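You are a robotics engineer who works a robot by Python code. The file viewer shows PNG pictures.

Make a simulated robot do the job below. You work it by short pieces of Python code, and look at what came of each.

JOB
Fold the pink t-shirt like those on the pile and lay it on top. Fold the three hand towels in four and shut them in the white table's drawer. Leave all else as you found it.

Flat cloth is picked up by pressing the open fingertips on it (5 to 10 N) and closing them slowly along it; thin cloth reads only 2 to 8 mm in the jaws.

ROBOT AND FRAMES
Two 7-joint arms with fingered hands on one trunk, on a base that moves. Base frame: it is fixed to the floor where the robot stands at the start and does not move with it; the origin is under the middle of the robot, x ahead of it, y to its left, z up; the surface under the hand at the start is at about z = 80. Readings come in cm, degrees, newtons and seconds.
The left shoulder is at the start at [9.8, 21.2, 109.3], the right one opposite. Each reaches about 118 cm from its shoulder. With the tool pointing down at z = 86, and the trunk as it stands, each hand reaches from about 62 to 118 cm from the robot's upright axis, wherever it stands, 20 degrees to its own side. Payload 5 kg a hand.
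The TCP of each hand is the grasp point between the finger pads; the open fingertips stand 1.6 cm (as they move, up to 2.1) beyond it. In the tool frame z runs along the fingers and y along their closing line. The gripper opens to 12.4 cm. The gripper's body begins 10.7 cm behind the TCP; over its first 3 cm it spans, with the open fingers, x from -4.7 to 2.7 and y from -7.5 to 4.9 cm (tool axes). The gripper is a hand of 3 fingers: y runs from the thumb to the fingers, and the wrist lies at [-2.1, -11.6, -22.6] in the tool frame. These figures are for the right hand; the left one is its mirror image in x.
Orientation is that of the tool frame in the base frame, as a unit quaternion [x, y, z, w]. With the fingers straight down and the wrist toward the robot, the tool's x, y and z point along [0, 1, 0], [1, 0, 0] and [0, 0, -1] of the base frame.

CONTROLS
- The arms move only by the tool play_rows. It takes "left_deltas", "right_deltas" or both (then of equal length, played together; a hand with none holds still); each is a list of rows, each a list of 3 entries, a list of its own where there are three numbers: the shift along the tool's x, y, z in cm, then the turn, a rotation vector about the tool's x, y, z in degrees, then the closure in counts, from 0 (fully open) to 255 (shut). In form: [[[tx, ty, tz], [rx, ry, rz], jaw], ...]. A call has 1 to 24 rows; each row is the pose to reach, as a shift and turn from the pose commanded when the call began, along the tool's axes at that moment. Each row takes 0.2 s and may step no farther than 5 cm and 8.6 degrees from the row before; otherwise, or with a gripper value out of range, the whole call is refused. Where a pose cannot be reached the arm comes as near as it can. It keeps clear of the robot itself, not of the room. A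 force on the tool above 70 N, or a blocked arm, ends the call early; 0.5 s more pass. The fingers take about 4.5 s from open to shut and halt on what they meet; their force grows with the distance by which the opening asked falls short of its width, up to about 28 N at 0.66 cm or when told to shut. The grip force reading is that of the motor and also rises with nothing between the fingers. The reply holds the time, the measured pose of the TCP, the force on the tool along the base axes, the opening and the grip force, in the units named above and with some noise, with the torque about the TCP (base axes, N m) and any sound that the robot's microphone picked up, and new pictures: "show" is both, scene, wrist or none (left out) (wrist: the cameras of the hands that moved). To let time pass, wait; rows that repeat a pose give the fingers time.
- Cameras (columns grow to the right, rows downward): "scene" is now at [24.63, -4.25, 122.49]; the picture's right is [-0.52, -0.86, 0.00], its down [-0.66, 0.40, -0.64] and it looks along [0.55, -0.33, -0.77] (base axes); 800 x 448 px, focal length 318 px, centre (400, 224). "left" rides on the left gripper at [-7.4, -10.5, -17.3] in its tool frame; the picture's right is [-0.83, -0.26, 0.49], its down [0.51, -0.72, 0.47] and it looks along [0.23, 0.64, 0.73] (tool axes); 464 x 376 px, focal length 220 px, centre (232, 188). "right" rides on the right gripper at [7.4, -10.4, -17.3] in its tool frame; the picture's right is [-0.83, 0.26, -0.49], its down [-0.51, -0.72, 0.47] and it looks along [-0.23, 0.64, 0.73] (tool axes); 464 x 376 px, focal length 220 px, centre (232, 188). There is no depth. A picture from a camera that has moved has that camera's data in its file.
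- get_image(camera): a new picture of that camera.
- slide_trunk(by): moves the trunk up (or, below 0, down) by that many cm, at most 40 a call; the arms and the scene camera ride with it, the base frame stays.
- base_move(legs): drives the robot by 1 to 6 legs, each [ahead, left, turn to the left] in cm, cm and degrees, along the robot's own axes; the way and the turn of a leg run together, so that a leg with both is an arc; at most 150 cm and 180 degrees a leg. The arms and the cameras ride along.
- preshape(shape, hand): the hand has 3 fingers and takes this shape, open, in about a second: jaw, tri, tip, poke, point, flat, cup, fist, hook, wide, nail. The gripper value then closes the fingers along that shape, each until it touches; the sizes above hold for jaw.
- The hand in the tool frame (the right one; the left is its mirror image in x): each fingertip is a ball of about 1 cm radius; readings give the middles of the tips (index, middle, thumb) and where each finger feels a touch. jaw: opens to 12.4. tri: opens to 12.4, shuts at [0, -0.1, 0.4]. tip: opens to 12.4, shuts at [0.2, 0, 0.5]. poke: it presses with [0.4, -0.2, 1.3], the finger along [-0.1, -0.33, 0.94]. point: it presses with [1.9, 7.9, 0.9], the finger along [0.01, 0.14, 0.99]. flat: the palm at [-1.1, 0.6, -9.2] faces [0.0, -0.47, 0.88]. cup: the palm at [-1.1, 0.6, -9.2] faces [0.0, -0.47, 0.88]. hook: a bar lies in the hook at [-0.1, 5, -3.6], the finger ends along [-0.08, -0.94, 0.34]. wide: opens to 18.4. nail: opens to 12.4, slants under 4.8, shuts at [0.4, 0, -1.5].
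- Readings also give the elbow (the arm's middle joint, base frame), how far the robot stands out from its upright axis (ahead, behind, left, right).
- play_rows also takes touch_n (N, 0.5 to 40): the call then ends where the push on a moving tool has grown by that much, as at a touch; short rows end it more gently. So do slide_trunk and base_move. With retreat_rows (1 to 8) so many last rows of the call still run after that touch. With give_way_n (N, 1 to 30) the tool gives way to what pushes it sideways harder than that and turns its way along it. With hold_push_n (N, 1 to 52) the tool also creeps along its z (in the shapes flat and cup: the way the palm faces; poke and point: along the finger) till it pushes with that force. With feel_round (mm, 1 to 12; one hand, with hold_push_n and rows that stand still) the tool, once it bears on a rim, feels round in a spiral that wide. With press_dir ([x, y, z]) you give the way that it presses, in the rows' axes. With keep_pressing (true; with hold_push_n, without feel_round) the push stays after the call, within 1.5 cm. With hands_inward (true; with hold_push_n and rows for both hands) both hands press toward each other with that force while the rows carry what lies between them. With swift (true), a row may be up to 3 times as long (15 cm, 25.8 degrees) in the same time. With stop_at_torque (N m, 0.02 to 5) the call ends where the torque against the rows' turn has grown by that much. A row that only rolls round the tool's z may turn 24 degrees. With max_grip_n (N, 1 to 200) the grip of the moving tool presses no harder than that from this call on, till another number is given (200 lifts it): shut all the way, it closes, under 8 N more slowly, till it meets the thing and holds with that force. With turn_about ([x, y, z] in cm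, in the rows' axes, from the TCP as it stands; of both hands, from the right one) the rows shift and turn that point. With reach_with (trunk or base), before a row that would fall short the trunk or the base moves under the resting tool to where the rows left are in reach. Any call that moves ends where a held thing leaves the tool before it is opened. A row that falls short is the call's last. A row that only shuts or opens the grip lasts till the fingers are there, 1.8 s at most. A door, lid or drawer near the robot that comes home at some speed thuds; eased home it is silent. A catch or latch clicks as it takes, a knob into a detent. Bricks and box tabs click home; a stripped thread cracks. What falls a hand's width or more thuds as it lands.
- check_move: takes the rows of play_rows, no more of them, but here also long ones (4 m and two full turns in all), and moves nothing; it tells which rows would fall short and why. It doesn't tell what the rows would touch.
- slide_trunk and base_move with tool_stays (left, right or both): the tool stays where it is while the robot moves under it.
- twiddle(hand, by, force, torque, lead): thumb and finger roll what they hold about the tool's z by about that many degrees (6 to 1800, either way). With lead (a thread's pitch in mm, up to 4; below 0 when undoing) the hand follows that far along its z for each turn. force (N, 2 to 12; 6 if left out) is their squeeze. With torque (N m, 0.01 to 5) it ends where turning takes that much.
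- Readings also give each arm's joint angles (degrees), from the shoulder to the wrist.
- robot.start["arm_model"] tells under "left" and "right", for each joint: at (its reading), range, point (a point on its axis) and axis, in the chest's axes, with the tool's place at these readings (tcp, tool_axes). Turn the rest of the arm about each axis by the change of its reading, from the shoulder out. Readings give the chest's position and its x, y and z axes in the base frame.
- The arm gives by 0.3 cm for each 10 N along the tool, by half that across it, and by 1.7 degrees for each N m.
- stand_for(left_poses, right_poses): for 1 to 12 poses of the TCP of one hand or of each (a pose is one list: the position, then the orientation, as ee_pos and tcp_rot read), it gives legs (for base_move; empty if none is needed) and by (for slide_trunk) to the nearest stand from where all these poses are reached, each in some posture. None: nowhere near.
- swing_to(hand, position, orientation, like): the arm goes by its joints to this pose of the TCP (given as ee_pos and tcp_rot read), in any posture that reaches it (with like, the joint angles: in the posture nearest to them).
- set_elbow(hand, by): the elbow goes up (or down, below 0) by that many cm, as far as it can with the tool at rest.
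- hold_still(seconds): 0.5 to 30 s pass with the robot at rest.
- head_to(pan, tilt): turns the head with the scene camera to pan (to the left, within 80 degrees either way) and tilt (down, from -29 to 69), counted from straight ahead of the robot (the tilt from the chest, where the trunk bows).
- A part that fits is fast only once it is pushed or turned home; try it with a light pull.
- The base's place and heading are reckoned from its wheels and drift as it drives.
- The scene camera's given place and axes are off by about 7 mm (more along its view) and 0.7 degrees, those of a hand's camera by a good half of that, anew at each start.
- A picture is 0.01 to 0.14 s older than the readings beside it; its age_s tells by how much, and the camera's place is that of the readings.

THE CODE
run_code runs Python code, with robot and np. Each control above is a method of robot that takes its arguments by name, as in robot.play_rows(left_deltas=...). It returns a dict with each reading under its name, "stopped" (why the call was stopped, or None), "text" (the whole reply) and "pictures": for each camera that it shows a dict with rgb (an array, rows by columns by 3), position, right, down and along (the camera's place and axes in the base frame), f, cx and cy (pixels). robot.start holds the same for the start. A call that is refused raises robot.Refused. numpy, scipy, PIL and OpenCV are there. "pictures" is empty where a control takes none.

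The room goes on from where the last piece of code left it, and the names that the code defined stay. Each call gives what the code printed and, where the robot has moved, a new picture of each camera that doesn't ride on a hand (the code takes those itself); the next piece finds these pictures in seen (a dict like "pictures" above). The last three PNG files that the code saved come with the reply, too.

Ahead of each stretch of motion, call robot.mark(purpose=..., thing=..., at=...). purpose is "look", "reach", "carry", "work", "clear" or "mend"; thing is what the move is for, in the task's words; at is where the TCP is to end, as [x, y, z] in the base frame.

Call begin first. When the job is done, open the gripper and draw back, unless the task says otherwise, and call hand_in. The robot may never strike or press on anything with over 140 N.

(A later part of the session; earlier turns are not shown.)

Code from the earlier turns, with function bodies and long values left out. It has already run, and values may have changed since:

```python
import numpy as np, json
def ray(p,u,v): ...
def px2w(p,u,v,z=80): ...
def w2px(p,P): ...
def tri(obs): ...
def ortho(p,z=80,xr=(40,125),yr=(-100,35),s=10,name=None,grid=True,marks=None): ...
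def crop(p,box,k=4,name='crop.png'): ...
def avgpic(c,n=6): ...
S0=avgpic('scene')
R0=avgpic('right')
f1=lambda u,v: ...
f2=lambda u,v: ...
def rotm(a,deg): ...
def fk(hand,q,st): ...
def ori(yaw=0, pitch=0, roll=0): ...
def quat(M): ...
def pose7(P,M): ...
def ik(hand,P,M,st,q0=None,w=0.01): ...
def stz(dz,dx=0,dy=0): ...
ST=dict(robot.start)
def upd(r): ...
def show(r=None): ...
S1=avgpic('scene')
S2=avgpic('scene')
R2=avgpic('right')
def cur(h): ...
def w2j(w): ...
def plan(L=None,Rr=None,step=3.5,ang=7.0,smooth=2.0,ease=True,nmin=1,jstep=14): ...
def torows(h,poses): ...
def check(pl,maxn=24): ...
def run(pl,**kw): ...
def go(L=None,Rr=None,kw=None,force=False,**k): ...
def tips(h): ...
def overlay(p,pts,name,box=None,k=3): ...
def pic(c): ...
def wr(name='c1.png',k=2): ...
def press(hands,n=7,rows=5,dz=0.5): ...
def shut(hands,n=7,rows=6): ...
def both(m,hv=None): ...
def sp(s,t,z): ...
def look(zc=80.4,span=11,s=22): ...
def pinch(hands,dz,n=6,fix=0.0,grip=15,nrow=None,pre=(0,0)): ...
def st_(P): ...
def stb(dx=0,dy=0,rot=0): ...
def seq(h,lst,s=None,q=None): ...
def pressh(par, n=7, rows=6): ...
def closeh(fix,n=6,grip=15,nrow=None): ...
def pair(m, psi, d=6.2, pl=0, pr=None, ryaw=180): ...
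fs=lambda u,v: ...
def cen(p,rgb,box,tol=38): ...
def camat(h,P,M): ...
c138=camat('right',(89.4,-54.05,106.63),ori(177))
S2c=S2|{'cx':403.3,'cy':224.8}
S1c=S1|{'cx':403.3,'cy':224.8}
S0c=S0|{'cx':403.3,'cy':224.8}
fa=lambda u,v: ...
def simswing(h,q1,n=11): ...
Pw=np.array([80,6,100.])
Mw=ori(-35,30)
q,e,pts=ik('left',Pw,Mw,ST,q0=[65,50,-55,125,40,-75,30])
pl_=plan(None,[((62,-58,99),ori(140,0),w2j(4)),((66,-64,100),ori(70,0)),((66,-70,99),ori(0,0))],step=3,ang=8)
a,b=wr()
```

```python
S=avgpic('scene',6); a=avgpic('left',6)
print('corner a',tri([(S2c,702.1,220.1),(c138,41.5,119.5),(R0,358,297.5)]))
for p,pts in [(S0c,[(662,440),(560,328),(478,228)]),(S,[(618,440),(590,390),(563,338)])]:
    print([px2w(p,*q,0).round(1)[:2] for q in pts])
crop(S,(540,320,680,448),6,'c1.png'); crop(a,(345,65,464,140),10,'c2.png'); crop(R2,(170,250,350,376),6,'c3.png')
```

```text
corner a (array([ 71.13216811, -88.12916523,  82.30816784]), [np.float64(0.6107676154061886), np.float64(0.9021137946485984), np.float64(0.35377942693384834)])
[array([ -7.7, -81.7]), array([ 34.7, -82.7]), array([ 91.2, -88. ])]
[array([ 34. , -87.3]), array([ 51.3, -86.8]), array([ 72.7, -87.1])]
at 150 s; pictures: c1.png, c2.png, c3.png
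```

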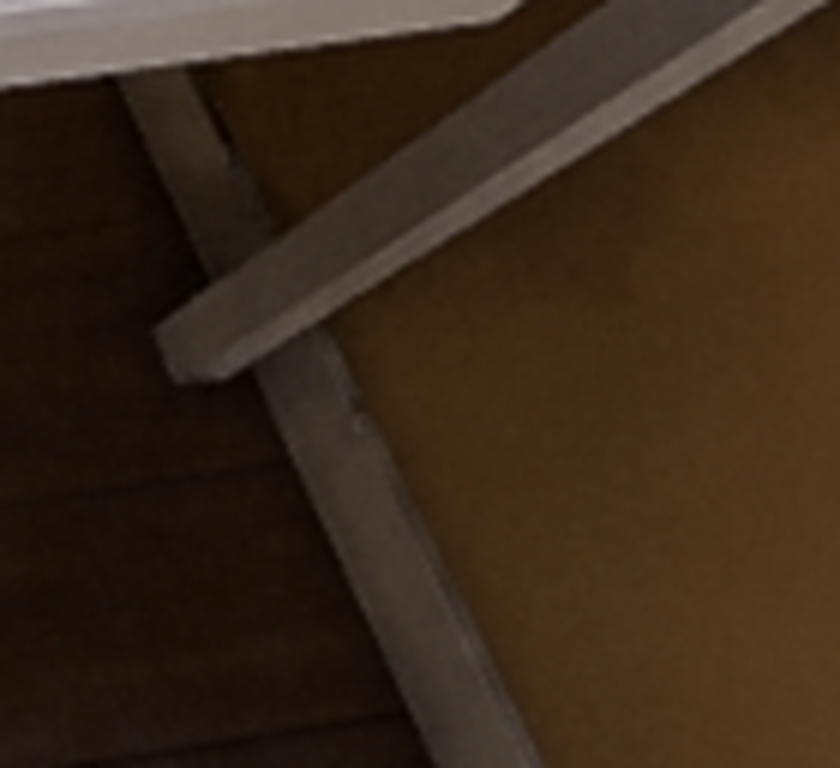

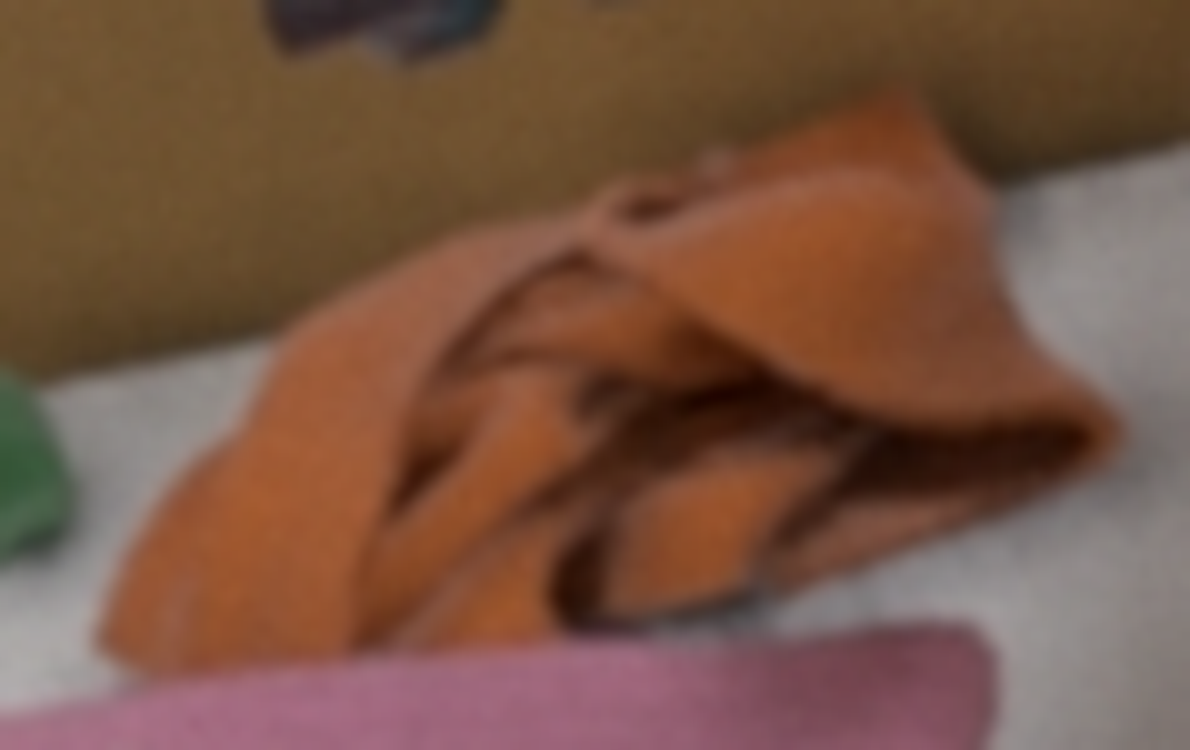

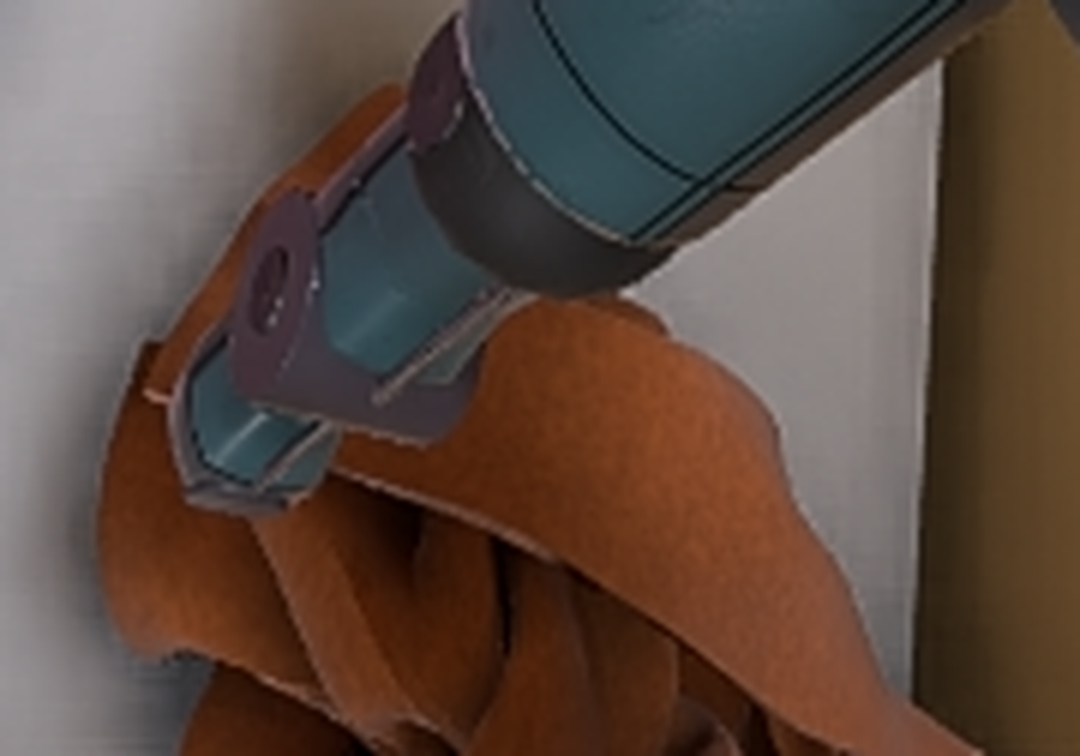

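```python
print('b',tri([(S2c,605.5,229.5),(R2,194.2,315)]))
robot.mark(purpose='reach',thing='hand towel (orange)',at=[67,-68,93])
r=go([((68,-8,103),ori(-35,28)),((78,4,104),ori(-38,30))],[((64,-61,99),ori(45,8),w2j(4.5)),((67,-68,93),ori(0,18))],step=2.5,ang=8,smooth=2)
a,b=wr(); RO2=avgpic('right',6); S=avgpic('scene',6); crop(RO2,(130,150,350,376),5,'c2.png')
```

```text
b (array([ 74.17566622, -65.14150704,  80.89954335]), [np.float64(0.19013454432958452), np.float64(0.19013454432961366)])
Traceback (most recent call last):
  File "code69", line 4, in <module>
    r=go([((68,-8,103),ori(-35,28)),((78,4,104),ori(-38,30))],[((64,-61,99),ori(45,8),w2j(4.5)),((67,-68,93),ori(0,18))],step=2.5,ang=8,smooth=2)
  File "code10", line 62, in go
    raise RuntimeError('NOT MOVED: '+t)
RuntimeError: NOT MOVED: left hand would fall short: row 1, 2, 3, 4, 5, 6, 7, 8, 9, 10, 11, 12, 13 (row 1: joint 4 at its end (1 is at the shoulder); short by 1.1 cm and 0.0 degrees; another posture of the arm reaches the last pose; with reach_with the robot looks for a place from which the rows are in reach)
left fingertips at the last pose, as now bent (base frame): [[79.5, 1.8, 104.9], [81.1, 3.7, 104.9], [76.2, 5.5, 102.3]]
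right fingertips at the last pose, as now bent (base frame): [[69.9, -67.0, 93.4], [70.0, -69.5, 93.4], [64.2, -67.9, 91.6]]
at 150 s; pictures: scene
```

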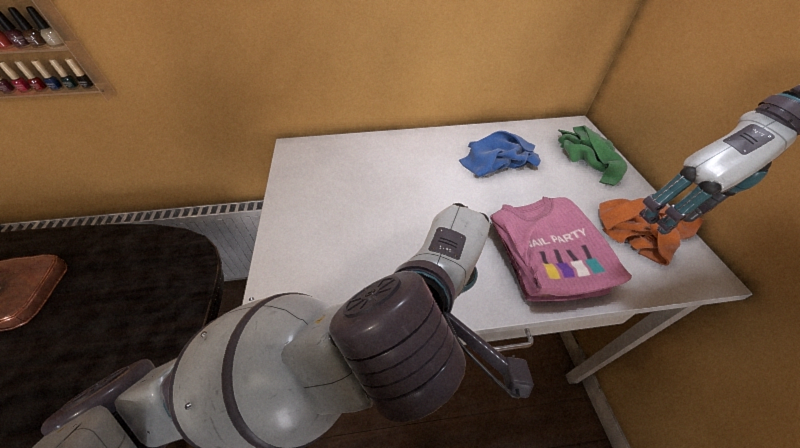

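```python
r=go([((76,-13,102),ori(-40,24)),((86,4,104),ori(-45,30))],[((64,-61,99),ori(45,8),w2j(4.5)),((67,-68,93),ori(0,18))],step=2.5,ang=8,smooth=2)
a,b=wr(); RO2=avgpic('right',6); S=avgpic('scene',6); crop(RO2,(130,150,350,376),5,'c2.png')
```

```text
left [85.99, 4.12, 103.98] F [-1.9, 0.1, 0.0] w 3.63 g 0.1 q [70.7, 55.5, -48.8, 121.7, 56.1, -38.4, 16.3] el [45.01, 54.08, 108.09]
right [67.03, -67.96, 93.0] F [-0.1, 0.0, 0.2] w 4.38 g 0.1 q [130.1, 115.4, -120.3, 117.5, 66.3, -24.1, 12.4] el [5.81, -70.72, 120.31]
at 154 s; pictures: scene, c1.png, c2.png
```

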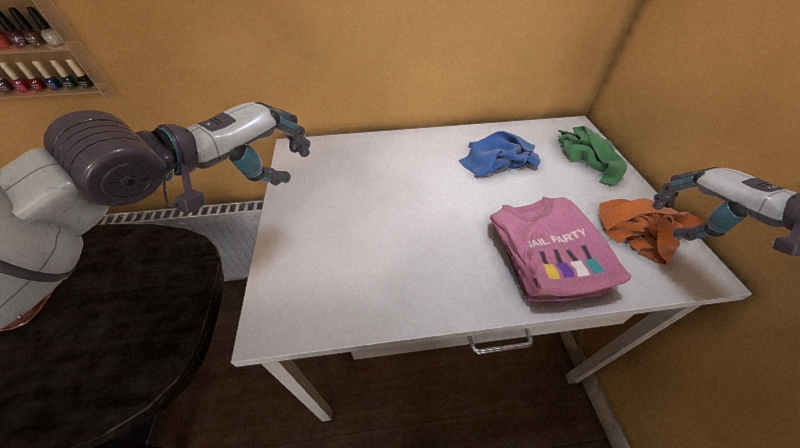

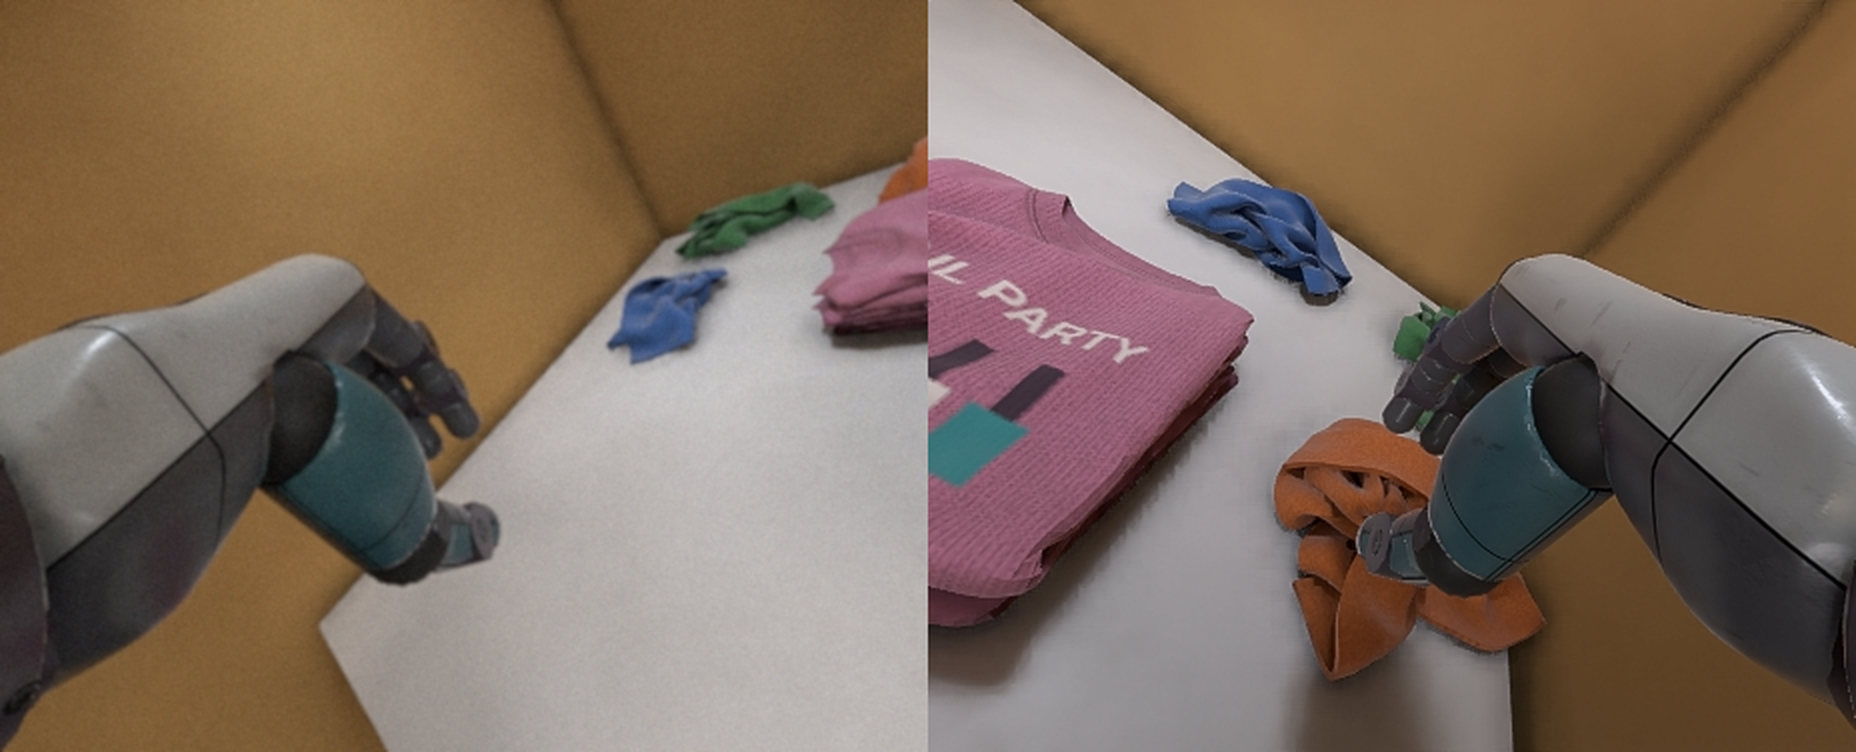

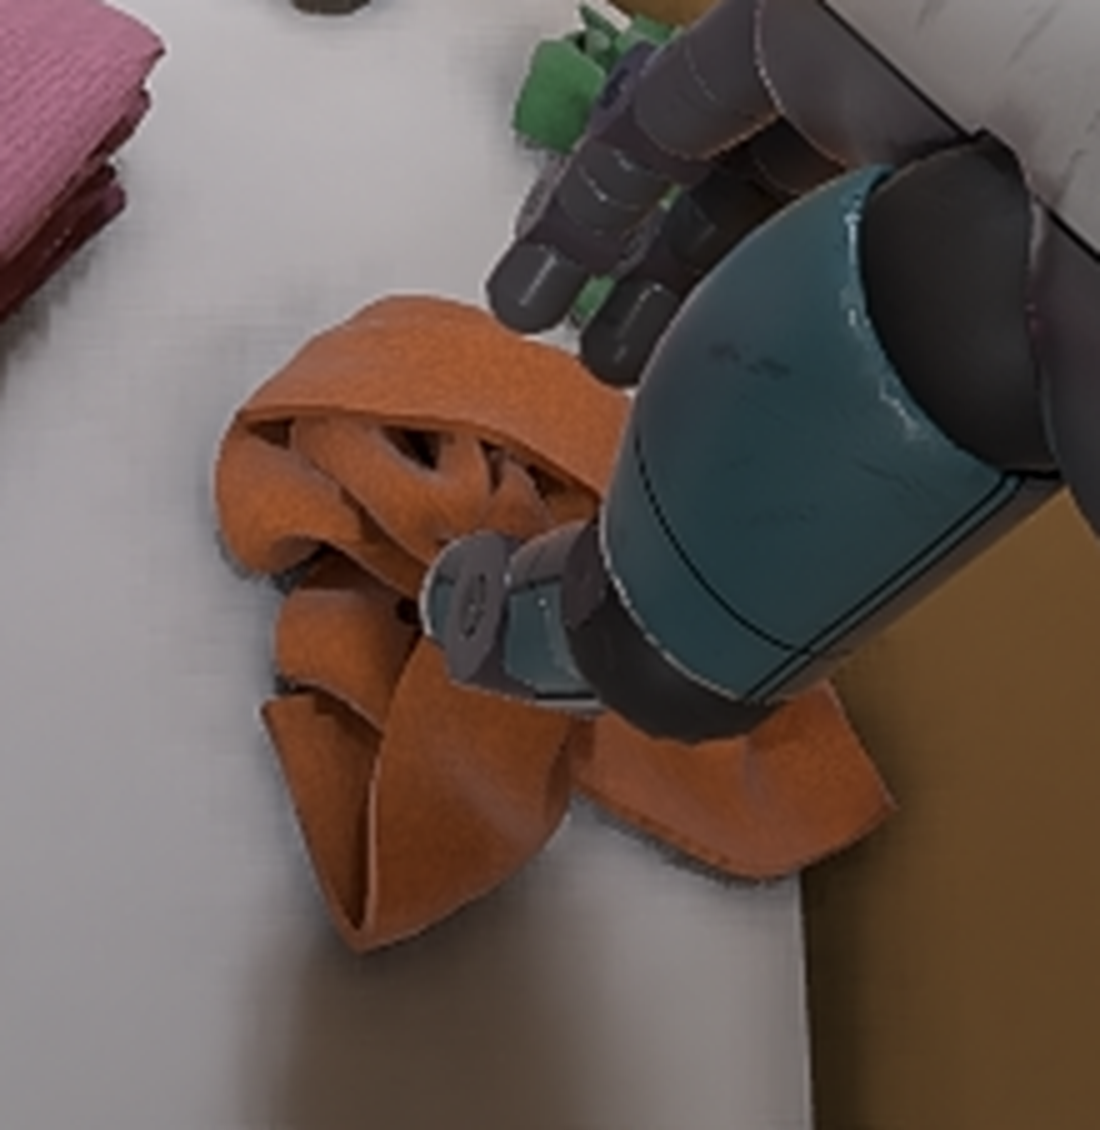

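```python
def edge3d(p,pts,q,poly,zr=(79,92)):
    poly=np.array(poly,float); dense=np.concatenate([np.linspace(poly[i],poly[i+1],40) for i in range(len(poly)-1)])
    out=[]
    for u,v in pts:
        zs=np.linspace(*zr,261); P=np.array([px2w(p,u,v,z) for z in zs]); uv,_=w2px(q,P)
        d=np.linalg.norm(uv[:,None]-dense[None],axis=2).min(1); i=d.argmin(); out.append(P[i]); print(P[i].round(1),round(d[i],1))
    return out
c=lambda L,x0,y0,k:[(x0+u/k-.5,y0+v/k-.5) for u,v in L]
e1=c([(240,414),(300,411),(360,412),(430,420),(500,437),(560,467)],130,150,5)
e2=c([(148,393),(240,430),(335,470),(480,522),(560,565),(700,655),(850,750)],170,250,6)
edge3d(RO2,e1,R2,e2)
e3=c([(805,575),(860,548),(930,516),(1010,494),(1090,488),(1160,492)],445,115,5)
print(); edge3d(RO2,e1,S2c,e3)
print('c',tri([(RO2,*c([(265,708)],130,150,5)[0]),(S2c,*c([(965,690)],445,115,5)[0])]))
ortho(RO2,z=82,xr=(58,88),yr=(-92,-58),s=26,name='c1.png'); ortho(R2,z=82,xr=(66,88),yr=(-92,-58),s=26,name='c2.png')
```

```text
[ 74.2 -64.6  81.8] 0.6
[ 74.  -66.   83.2] 0.0
[ 73.8 -67.3  84.4] 0.2
[ 73.7 -69.   85.6] 0.2
[ 73.5 -70.8  86.4] 0.1
[ 73.3 -72.6  86.7] 0.2

[ 73.1 -64.5  83. ] 0.1
[ 72.9 -65.7  84.4] 0.1
[ 72.7 -67.   85.5] 0.1
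[ 72.5 -68.5  86.7] 0.1
[ 72.  -70.1  87.8] 0.1
[ 71.6 -71.7  88.2] 0.1
c (array([ 66.40018841, -68.03794347,  81.36803667]), [np.float64(0.23798878549990027), np.float64(0.2379887854999097)])
at 154 s; pictures: c1.png, c2.png
```

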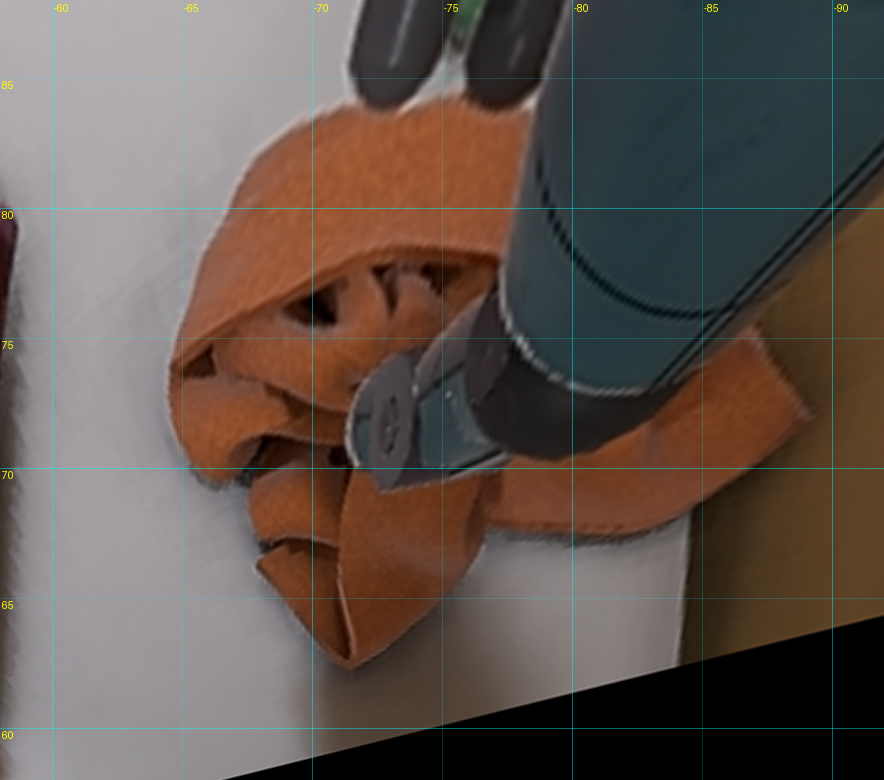

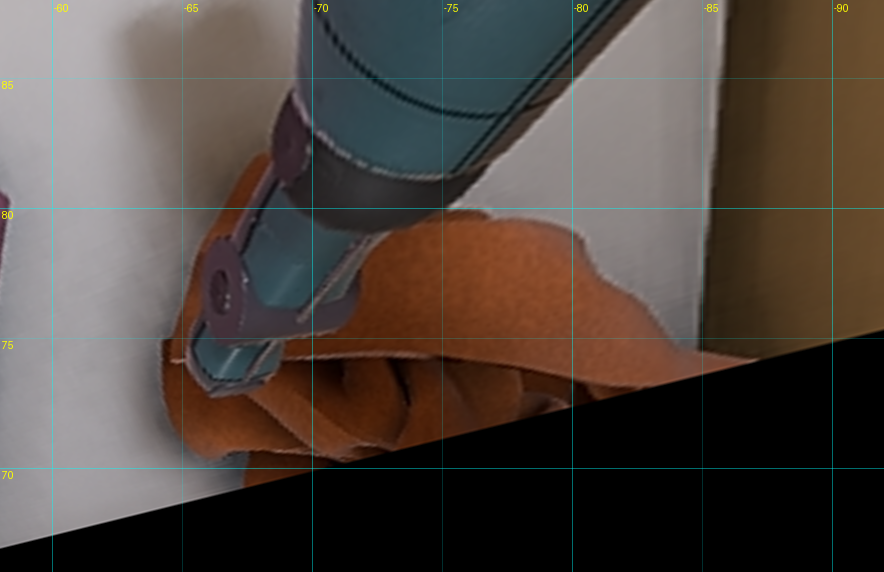

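```python
Mo=rotm([1,0,0],-20)@ori(8,42)
def tcp_for_thumb(Pt,M,w): return np.array(Pt)-M@np.array([0,-(w/2+1.05),0.38])
P1=tcp_for_thumb((71.2,-68.2,84.7),Mo,3.0); print(P1)
robot.mark(purpose='reach',thing='hand towel (orange)',at=list(P1))
r=go(None,[(P1+[-1.5,0,2.5],rotm([1,0,0],-15)@ori(6,38),w2j(3.2)),(P1,Mo,w2j(3))],step=1.6,smooth=0.8,ang=5)
b=avgpic('right',4); crop(b,(130,150,350,376),5,'c2.png'); S=avgpic('scene',4); crop(S,(580,170,740,290),7,'c1.png')
```

```text
[ 72.82478201 -67.3052549   86.49064643]
left [85.96, 4.1, 103.99] F [-1.8, 0.3, 0.3] w 3.63 g 0.1 q [70.9, 55.5, -48.7, 121.8, 56.1, -38.5, 16.4] el [45.1, 54.09, 108.01]
right [72.75, -67.27, 86.44] F [-0.3, 0.0, 0.6] w 3.12 g 0.1 q [125.7, 104.4, -137.8, 109.4, -86.3, -21.8, 141.9] el [13.49, -73.1, 122.2]
at 161 s; pictures: scene, c2.png, c1.png
```

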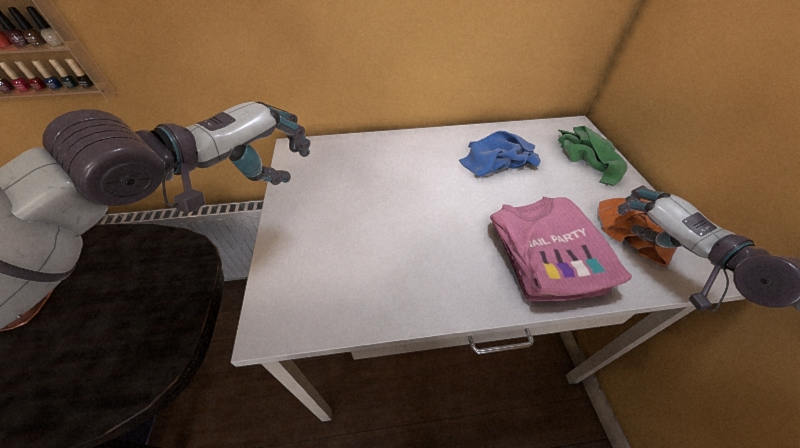

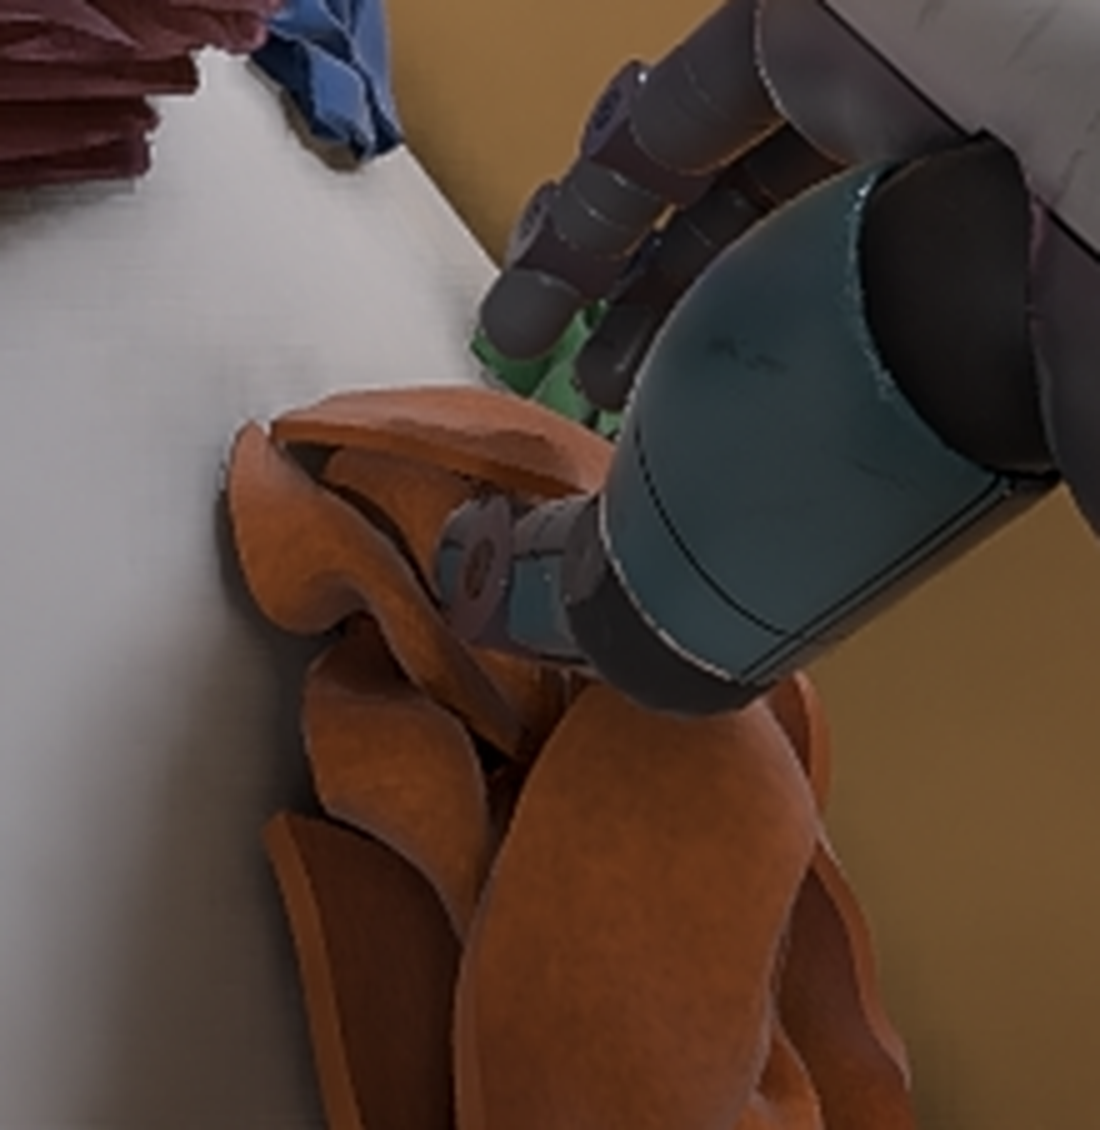

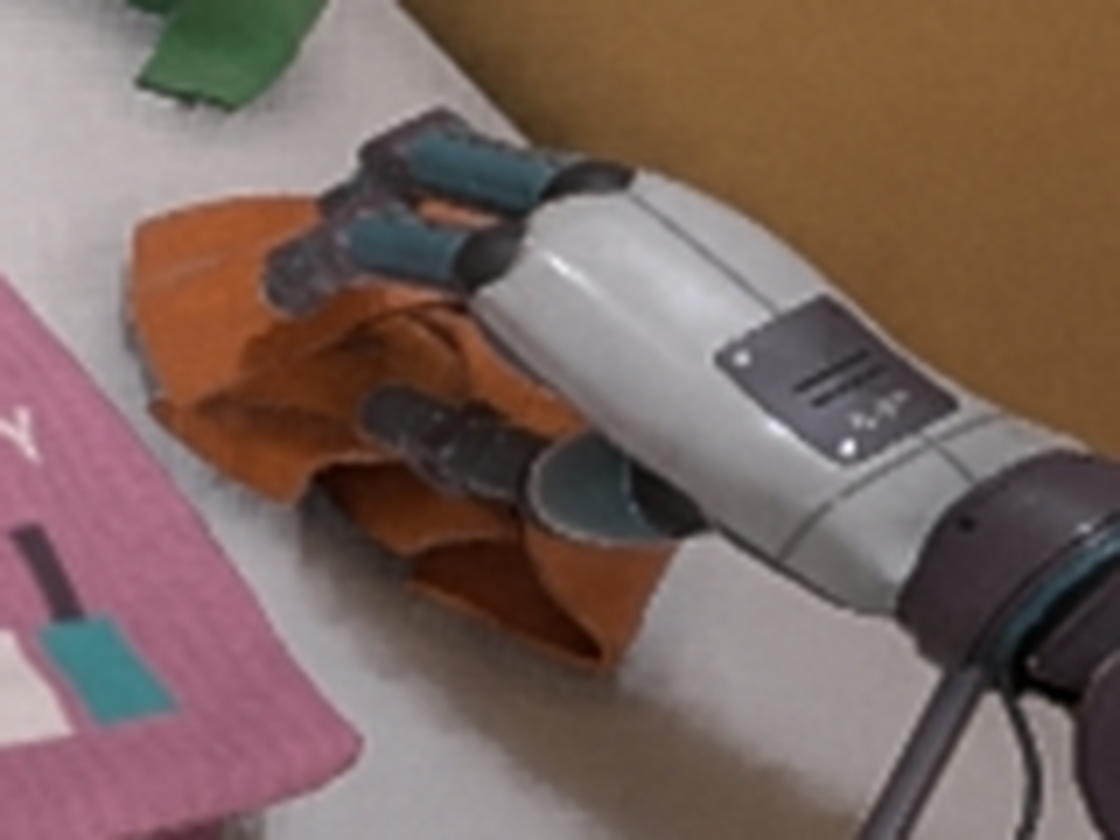

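```python
P2=tcp_for_thumb((75.7,-68.2,83.7),Mo,3.0)
robot.mark(purpose='reach',thing='hand towel (orange)',at=list(P2))
r=go(None,[((P1+P2)/2+[0,0,-0.4],),(P2,)],step=1.0,smooth=0.3)
b=avgpic('right',3); crop(b,(130,150,350,376),4,'c2.png'); S=avgpic('scene',3); crop(S,(580,170,740,290),6,'c1.png')
```

```text
left [85.97, 4.09, 103.97] F [-1.7, 0.1, 0.2] w 3.63 g 0.1 q [71.0, 55.5, -48.7, 121.8, 56.1, -38.6, 16.4] el [45.11, 54.12, 107.89]
right [77.37, -67.33, 85.51] F [-0.5, 0.1, 0.7] w 3.12 g 0.0 q [114.8, 95.5, -130.5, 104.9, -80.2, -27.2, 142.1] el [20.51, -73.99, 124.2]
at 163 s; pictures: scene, c2.png, c1.png
```

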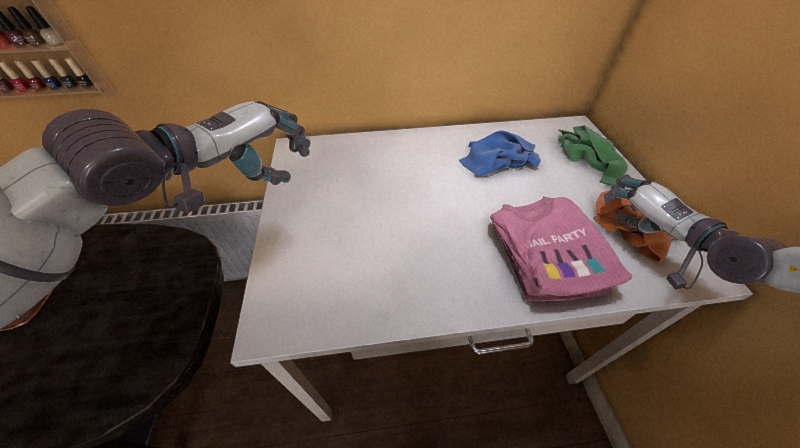

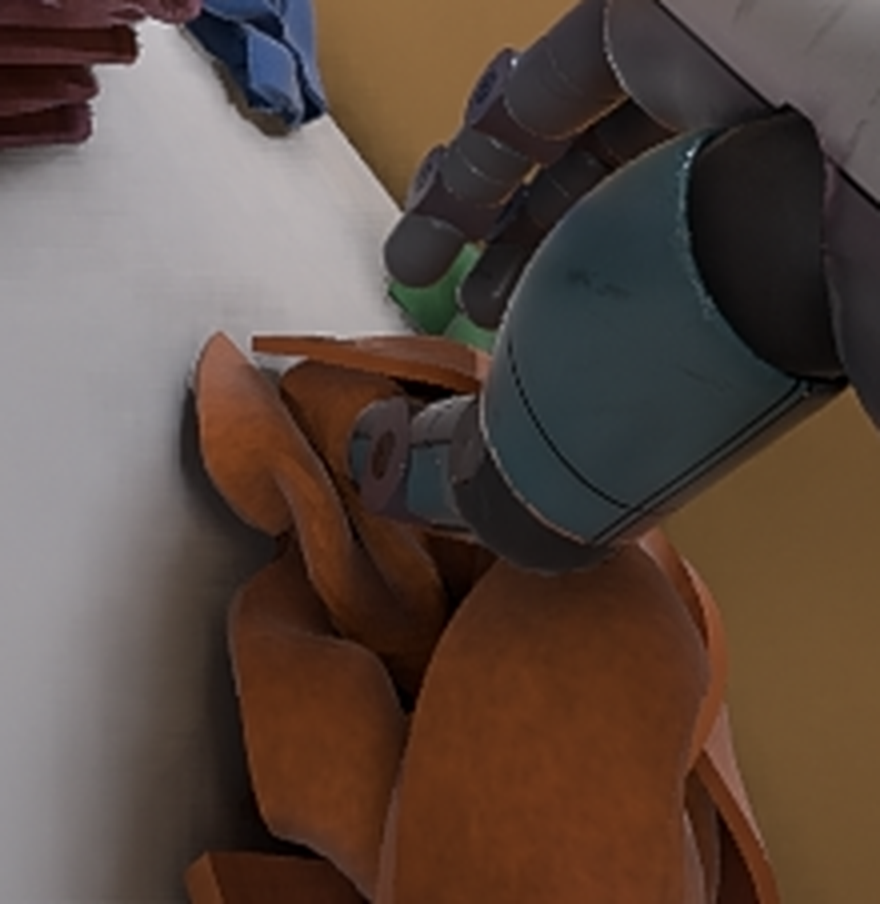

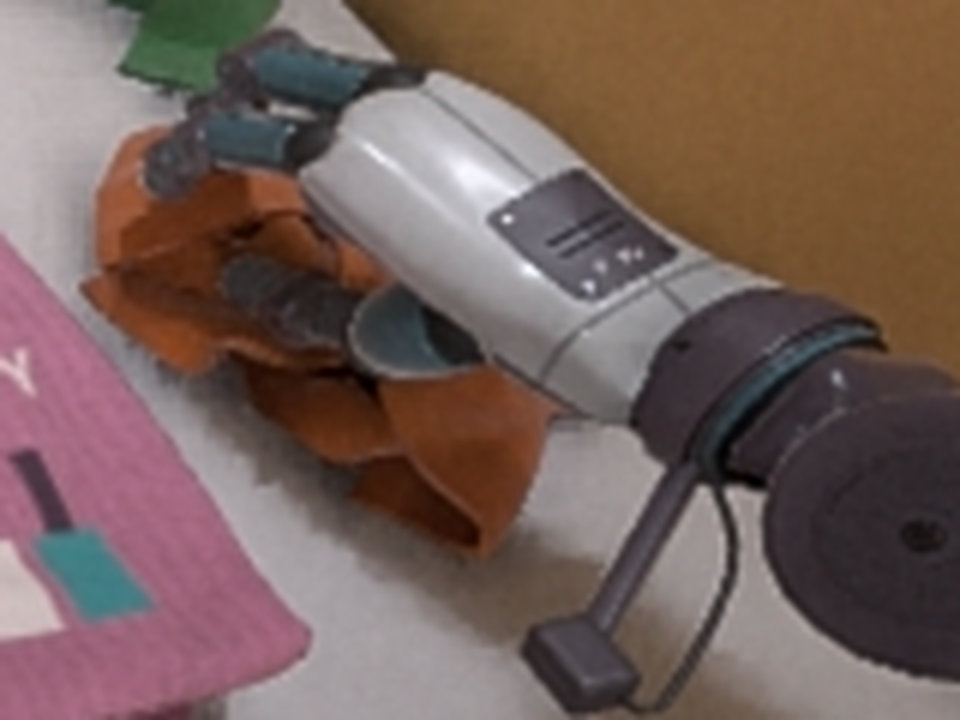

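```python
S=avgpic('scene',8); b=avgpic('right',5)
print(tri([(b,193.3,235.3),(S,597.5,214.2)])); print(tips('right').round(1))
crop(S,(588,180,668,245),14,'c1.png')
overlay(b,tips('right'),'c2.png',(170,190,290,300),9)
```

```text
(array([ 78.26741093, -65.17160553,  81.8550631 ]), [np.float64(0.06546988807348515), np.float64(0.06546988807352885)])
[[ 79.4 -65.7  86.3]
 [ 79.8 -68.   87.2]
 [ 75.6 -68.3  83.7]]
at 163 s; pictures: c1.png, c2.png
```

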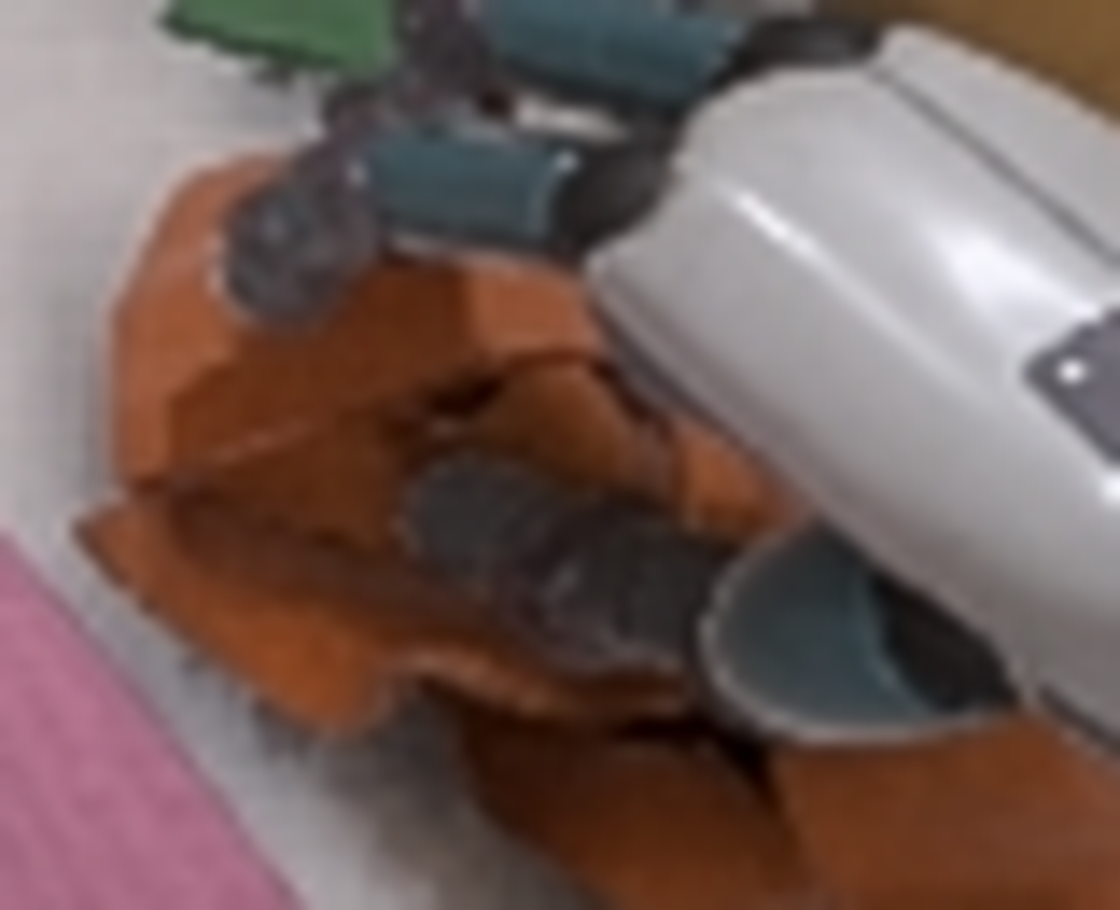

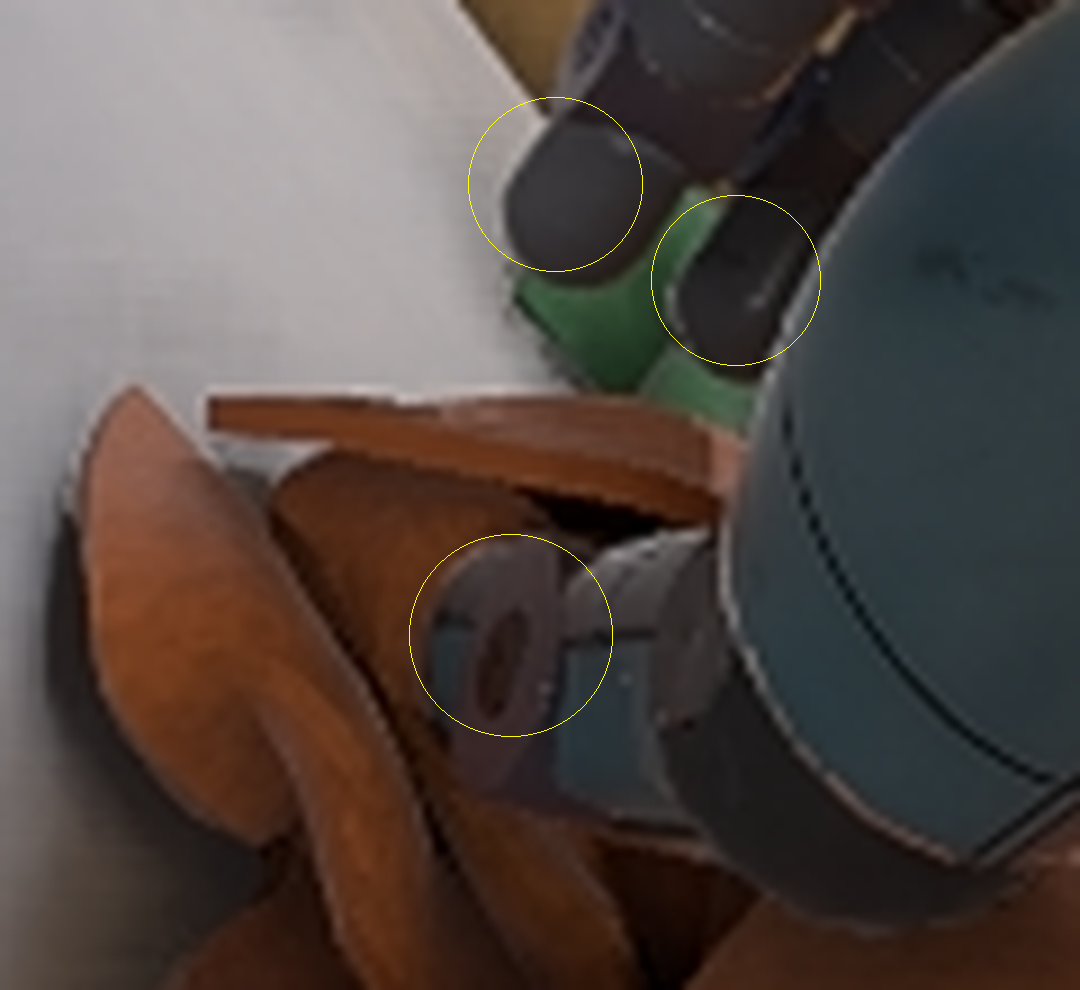

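```python
robot.mark(purpose='work',thing='hand towel (orange)',at=[77,-68,85])
M1=rotm([1,0,0],-22)@ori(4,36); M2=rotm([1,0,0],-22)@ori(2,13); M3=rotm([1,0,0],-22)@ori(2,17)
T=(75.6,-68.4,83.5)
r=go(None,[(tcp_for_thumb((75.6,-68.3,83.7),M1,4.8),M1,w2j(4.8)),(tcp_for_thumb(T,M2,4.8),M2,w2j(4.8)),(tcp_for_thumb(T,M3,2.3),M3,w2j(2.3))],step=1.0,smooth=0,ang=6,jstep=9,ease=False)
print(tips('right').round(1))
b=avgpic('right',3); overlay(b,tips('right'),'c2.png',(150,170,310,330),6); S=avgpic('scene',4); crop(S,(580,170,700,270),9,'c1.png')
```

```text
left [85.97, 4.11, 103.95] F [-1.6, 0.2, 0.2] w 3.63 g 0.1 q [70.8, 55.5, -48.8, 121.8, 56.1, -38.4, 16.4] el [45.01, 54.11, 108.0]
right [77.58, -67.93, 84.39] F [0.0, 0.2, 0.4] w 1.54 g 2.8 q [107.0, 92.3, -114.3, 110.4, 4.9, -30.0, 65.0] el [23.52, -74.1, 125.01]
[[ 79.1 -67.1  84.1]
 [ 79.4 -69.4  85. ]
 [ 76.6 -68.1  83.9]]
at 166 s; pictures: scene, c2.png, c1.png
```

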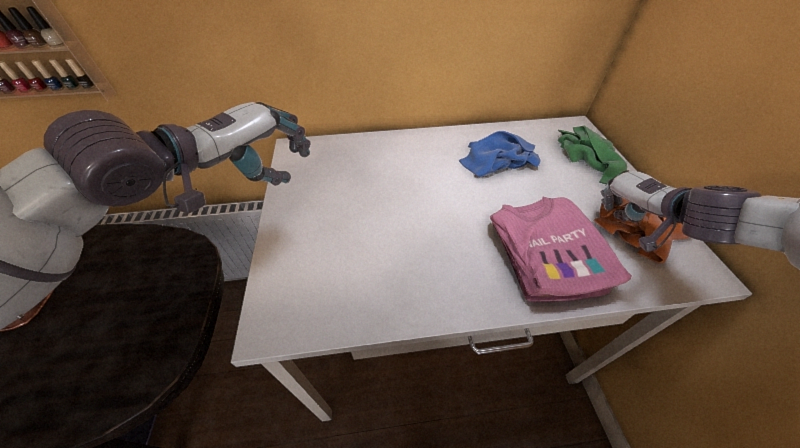

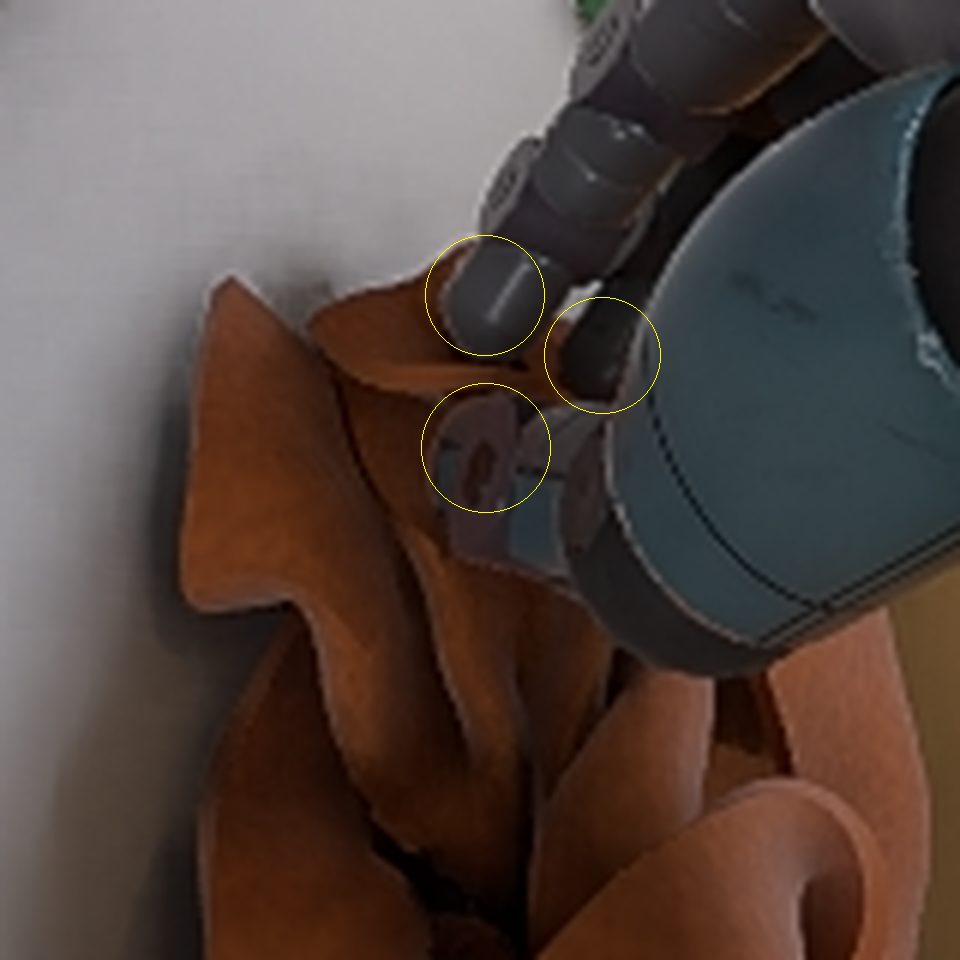

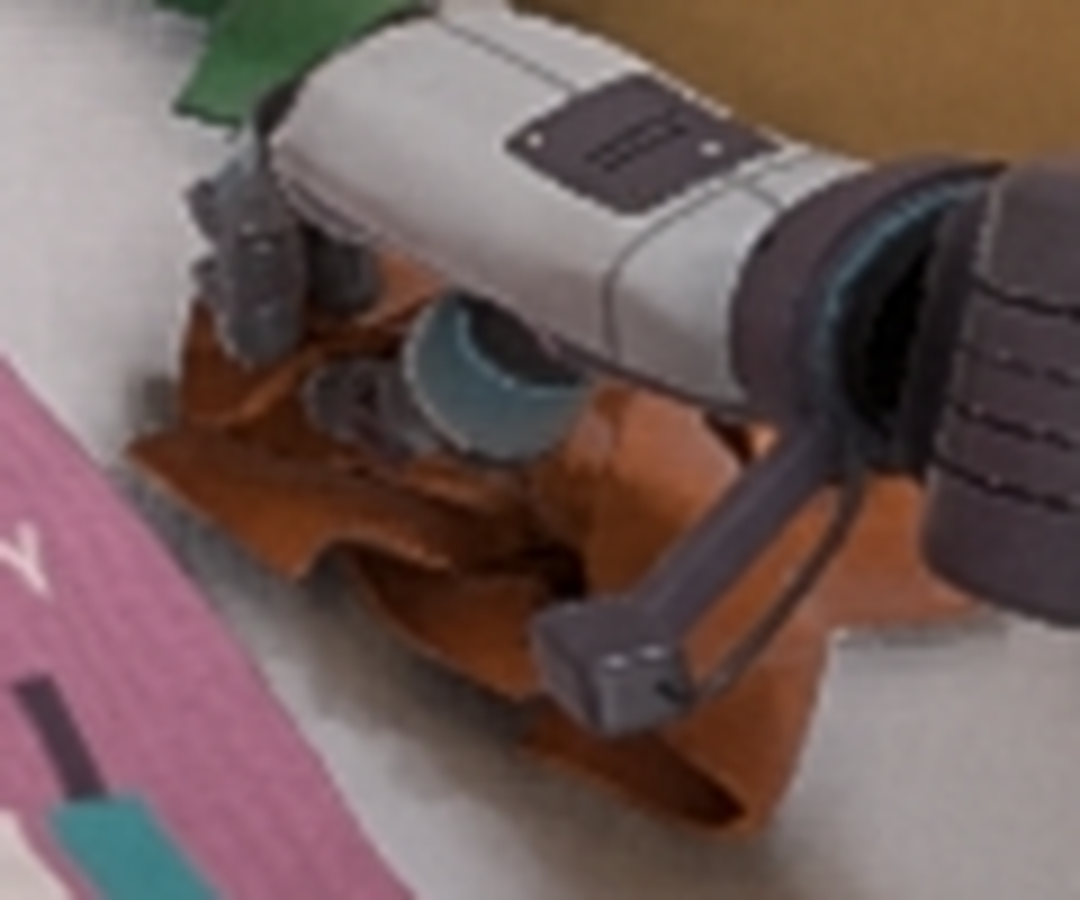

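```python
r=closeh({'right':0},n=0,grip=20,nrow=3)
P,M=cur('right')
robot.mark(purpose='carry',thing='hand towel (orange)',at=list(P+[0,-1,9]))
r=go(None,[(P+[0,-1,9],rotm([1,0,0],-12)@ori(2,15))],step=1.8)
print(ST['right_fingertips'])
b=avgpic('right',3); crop(b,(110,150,330,376),4,'c2.png'); S=avgpic('scene',4); crop(S,(570,140,720,280),7,'c1.png')
```

```text
left [85.98, 4.1, 103.95] F [-1.4, 0.1, 0.3] w 3.63 g 0.1 q [70.8, 55.5, -48.8, 121.8, 56.1, -38.4, 16.4] el [45.01, 54.11, 108.0]
right [77.57, -67.95, 84.38] F [0.0, 0.1, 0.4] w 0.79 g 20.0 q [107.0, 92.3, -114.3, 110.4, 5.0, -30.0, 65.0] el [23.52, -74.1, 125.01]
[('right', [[0.83, 1.11, 0.39], [-1.44, 1.2, 0.44], [0.08, -0.79, 0.21]])]
left [85.98, 4.1, 103.94] F [-1.5, -0.2, 0.2] w 3.63 g 0.1 q [70.8, 55.5, -48.8, 121.8, 56.1, -38.4, 16.4] el [45.01, 54.11, 108.0]
right [77.53, -68.98, 93.42] F [-0.2, -0.4, 0.1] w 0.55 g 20.0 q [104.8, 98.1, -99.5, 110.7, 44.6, -26.1, 34.3] el [19.09, -73.98, 126.7]
[[0.78, 1.09, 0.36], [-1.67, 0.89, 0.22], [0.12, -0.77, 0.21]]
at 170 s; pictures: scene, c2.png, c1.png
```

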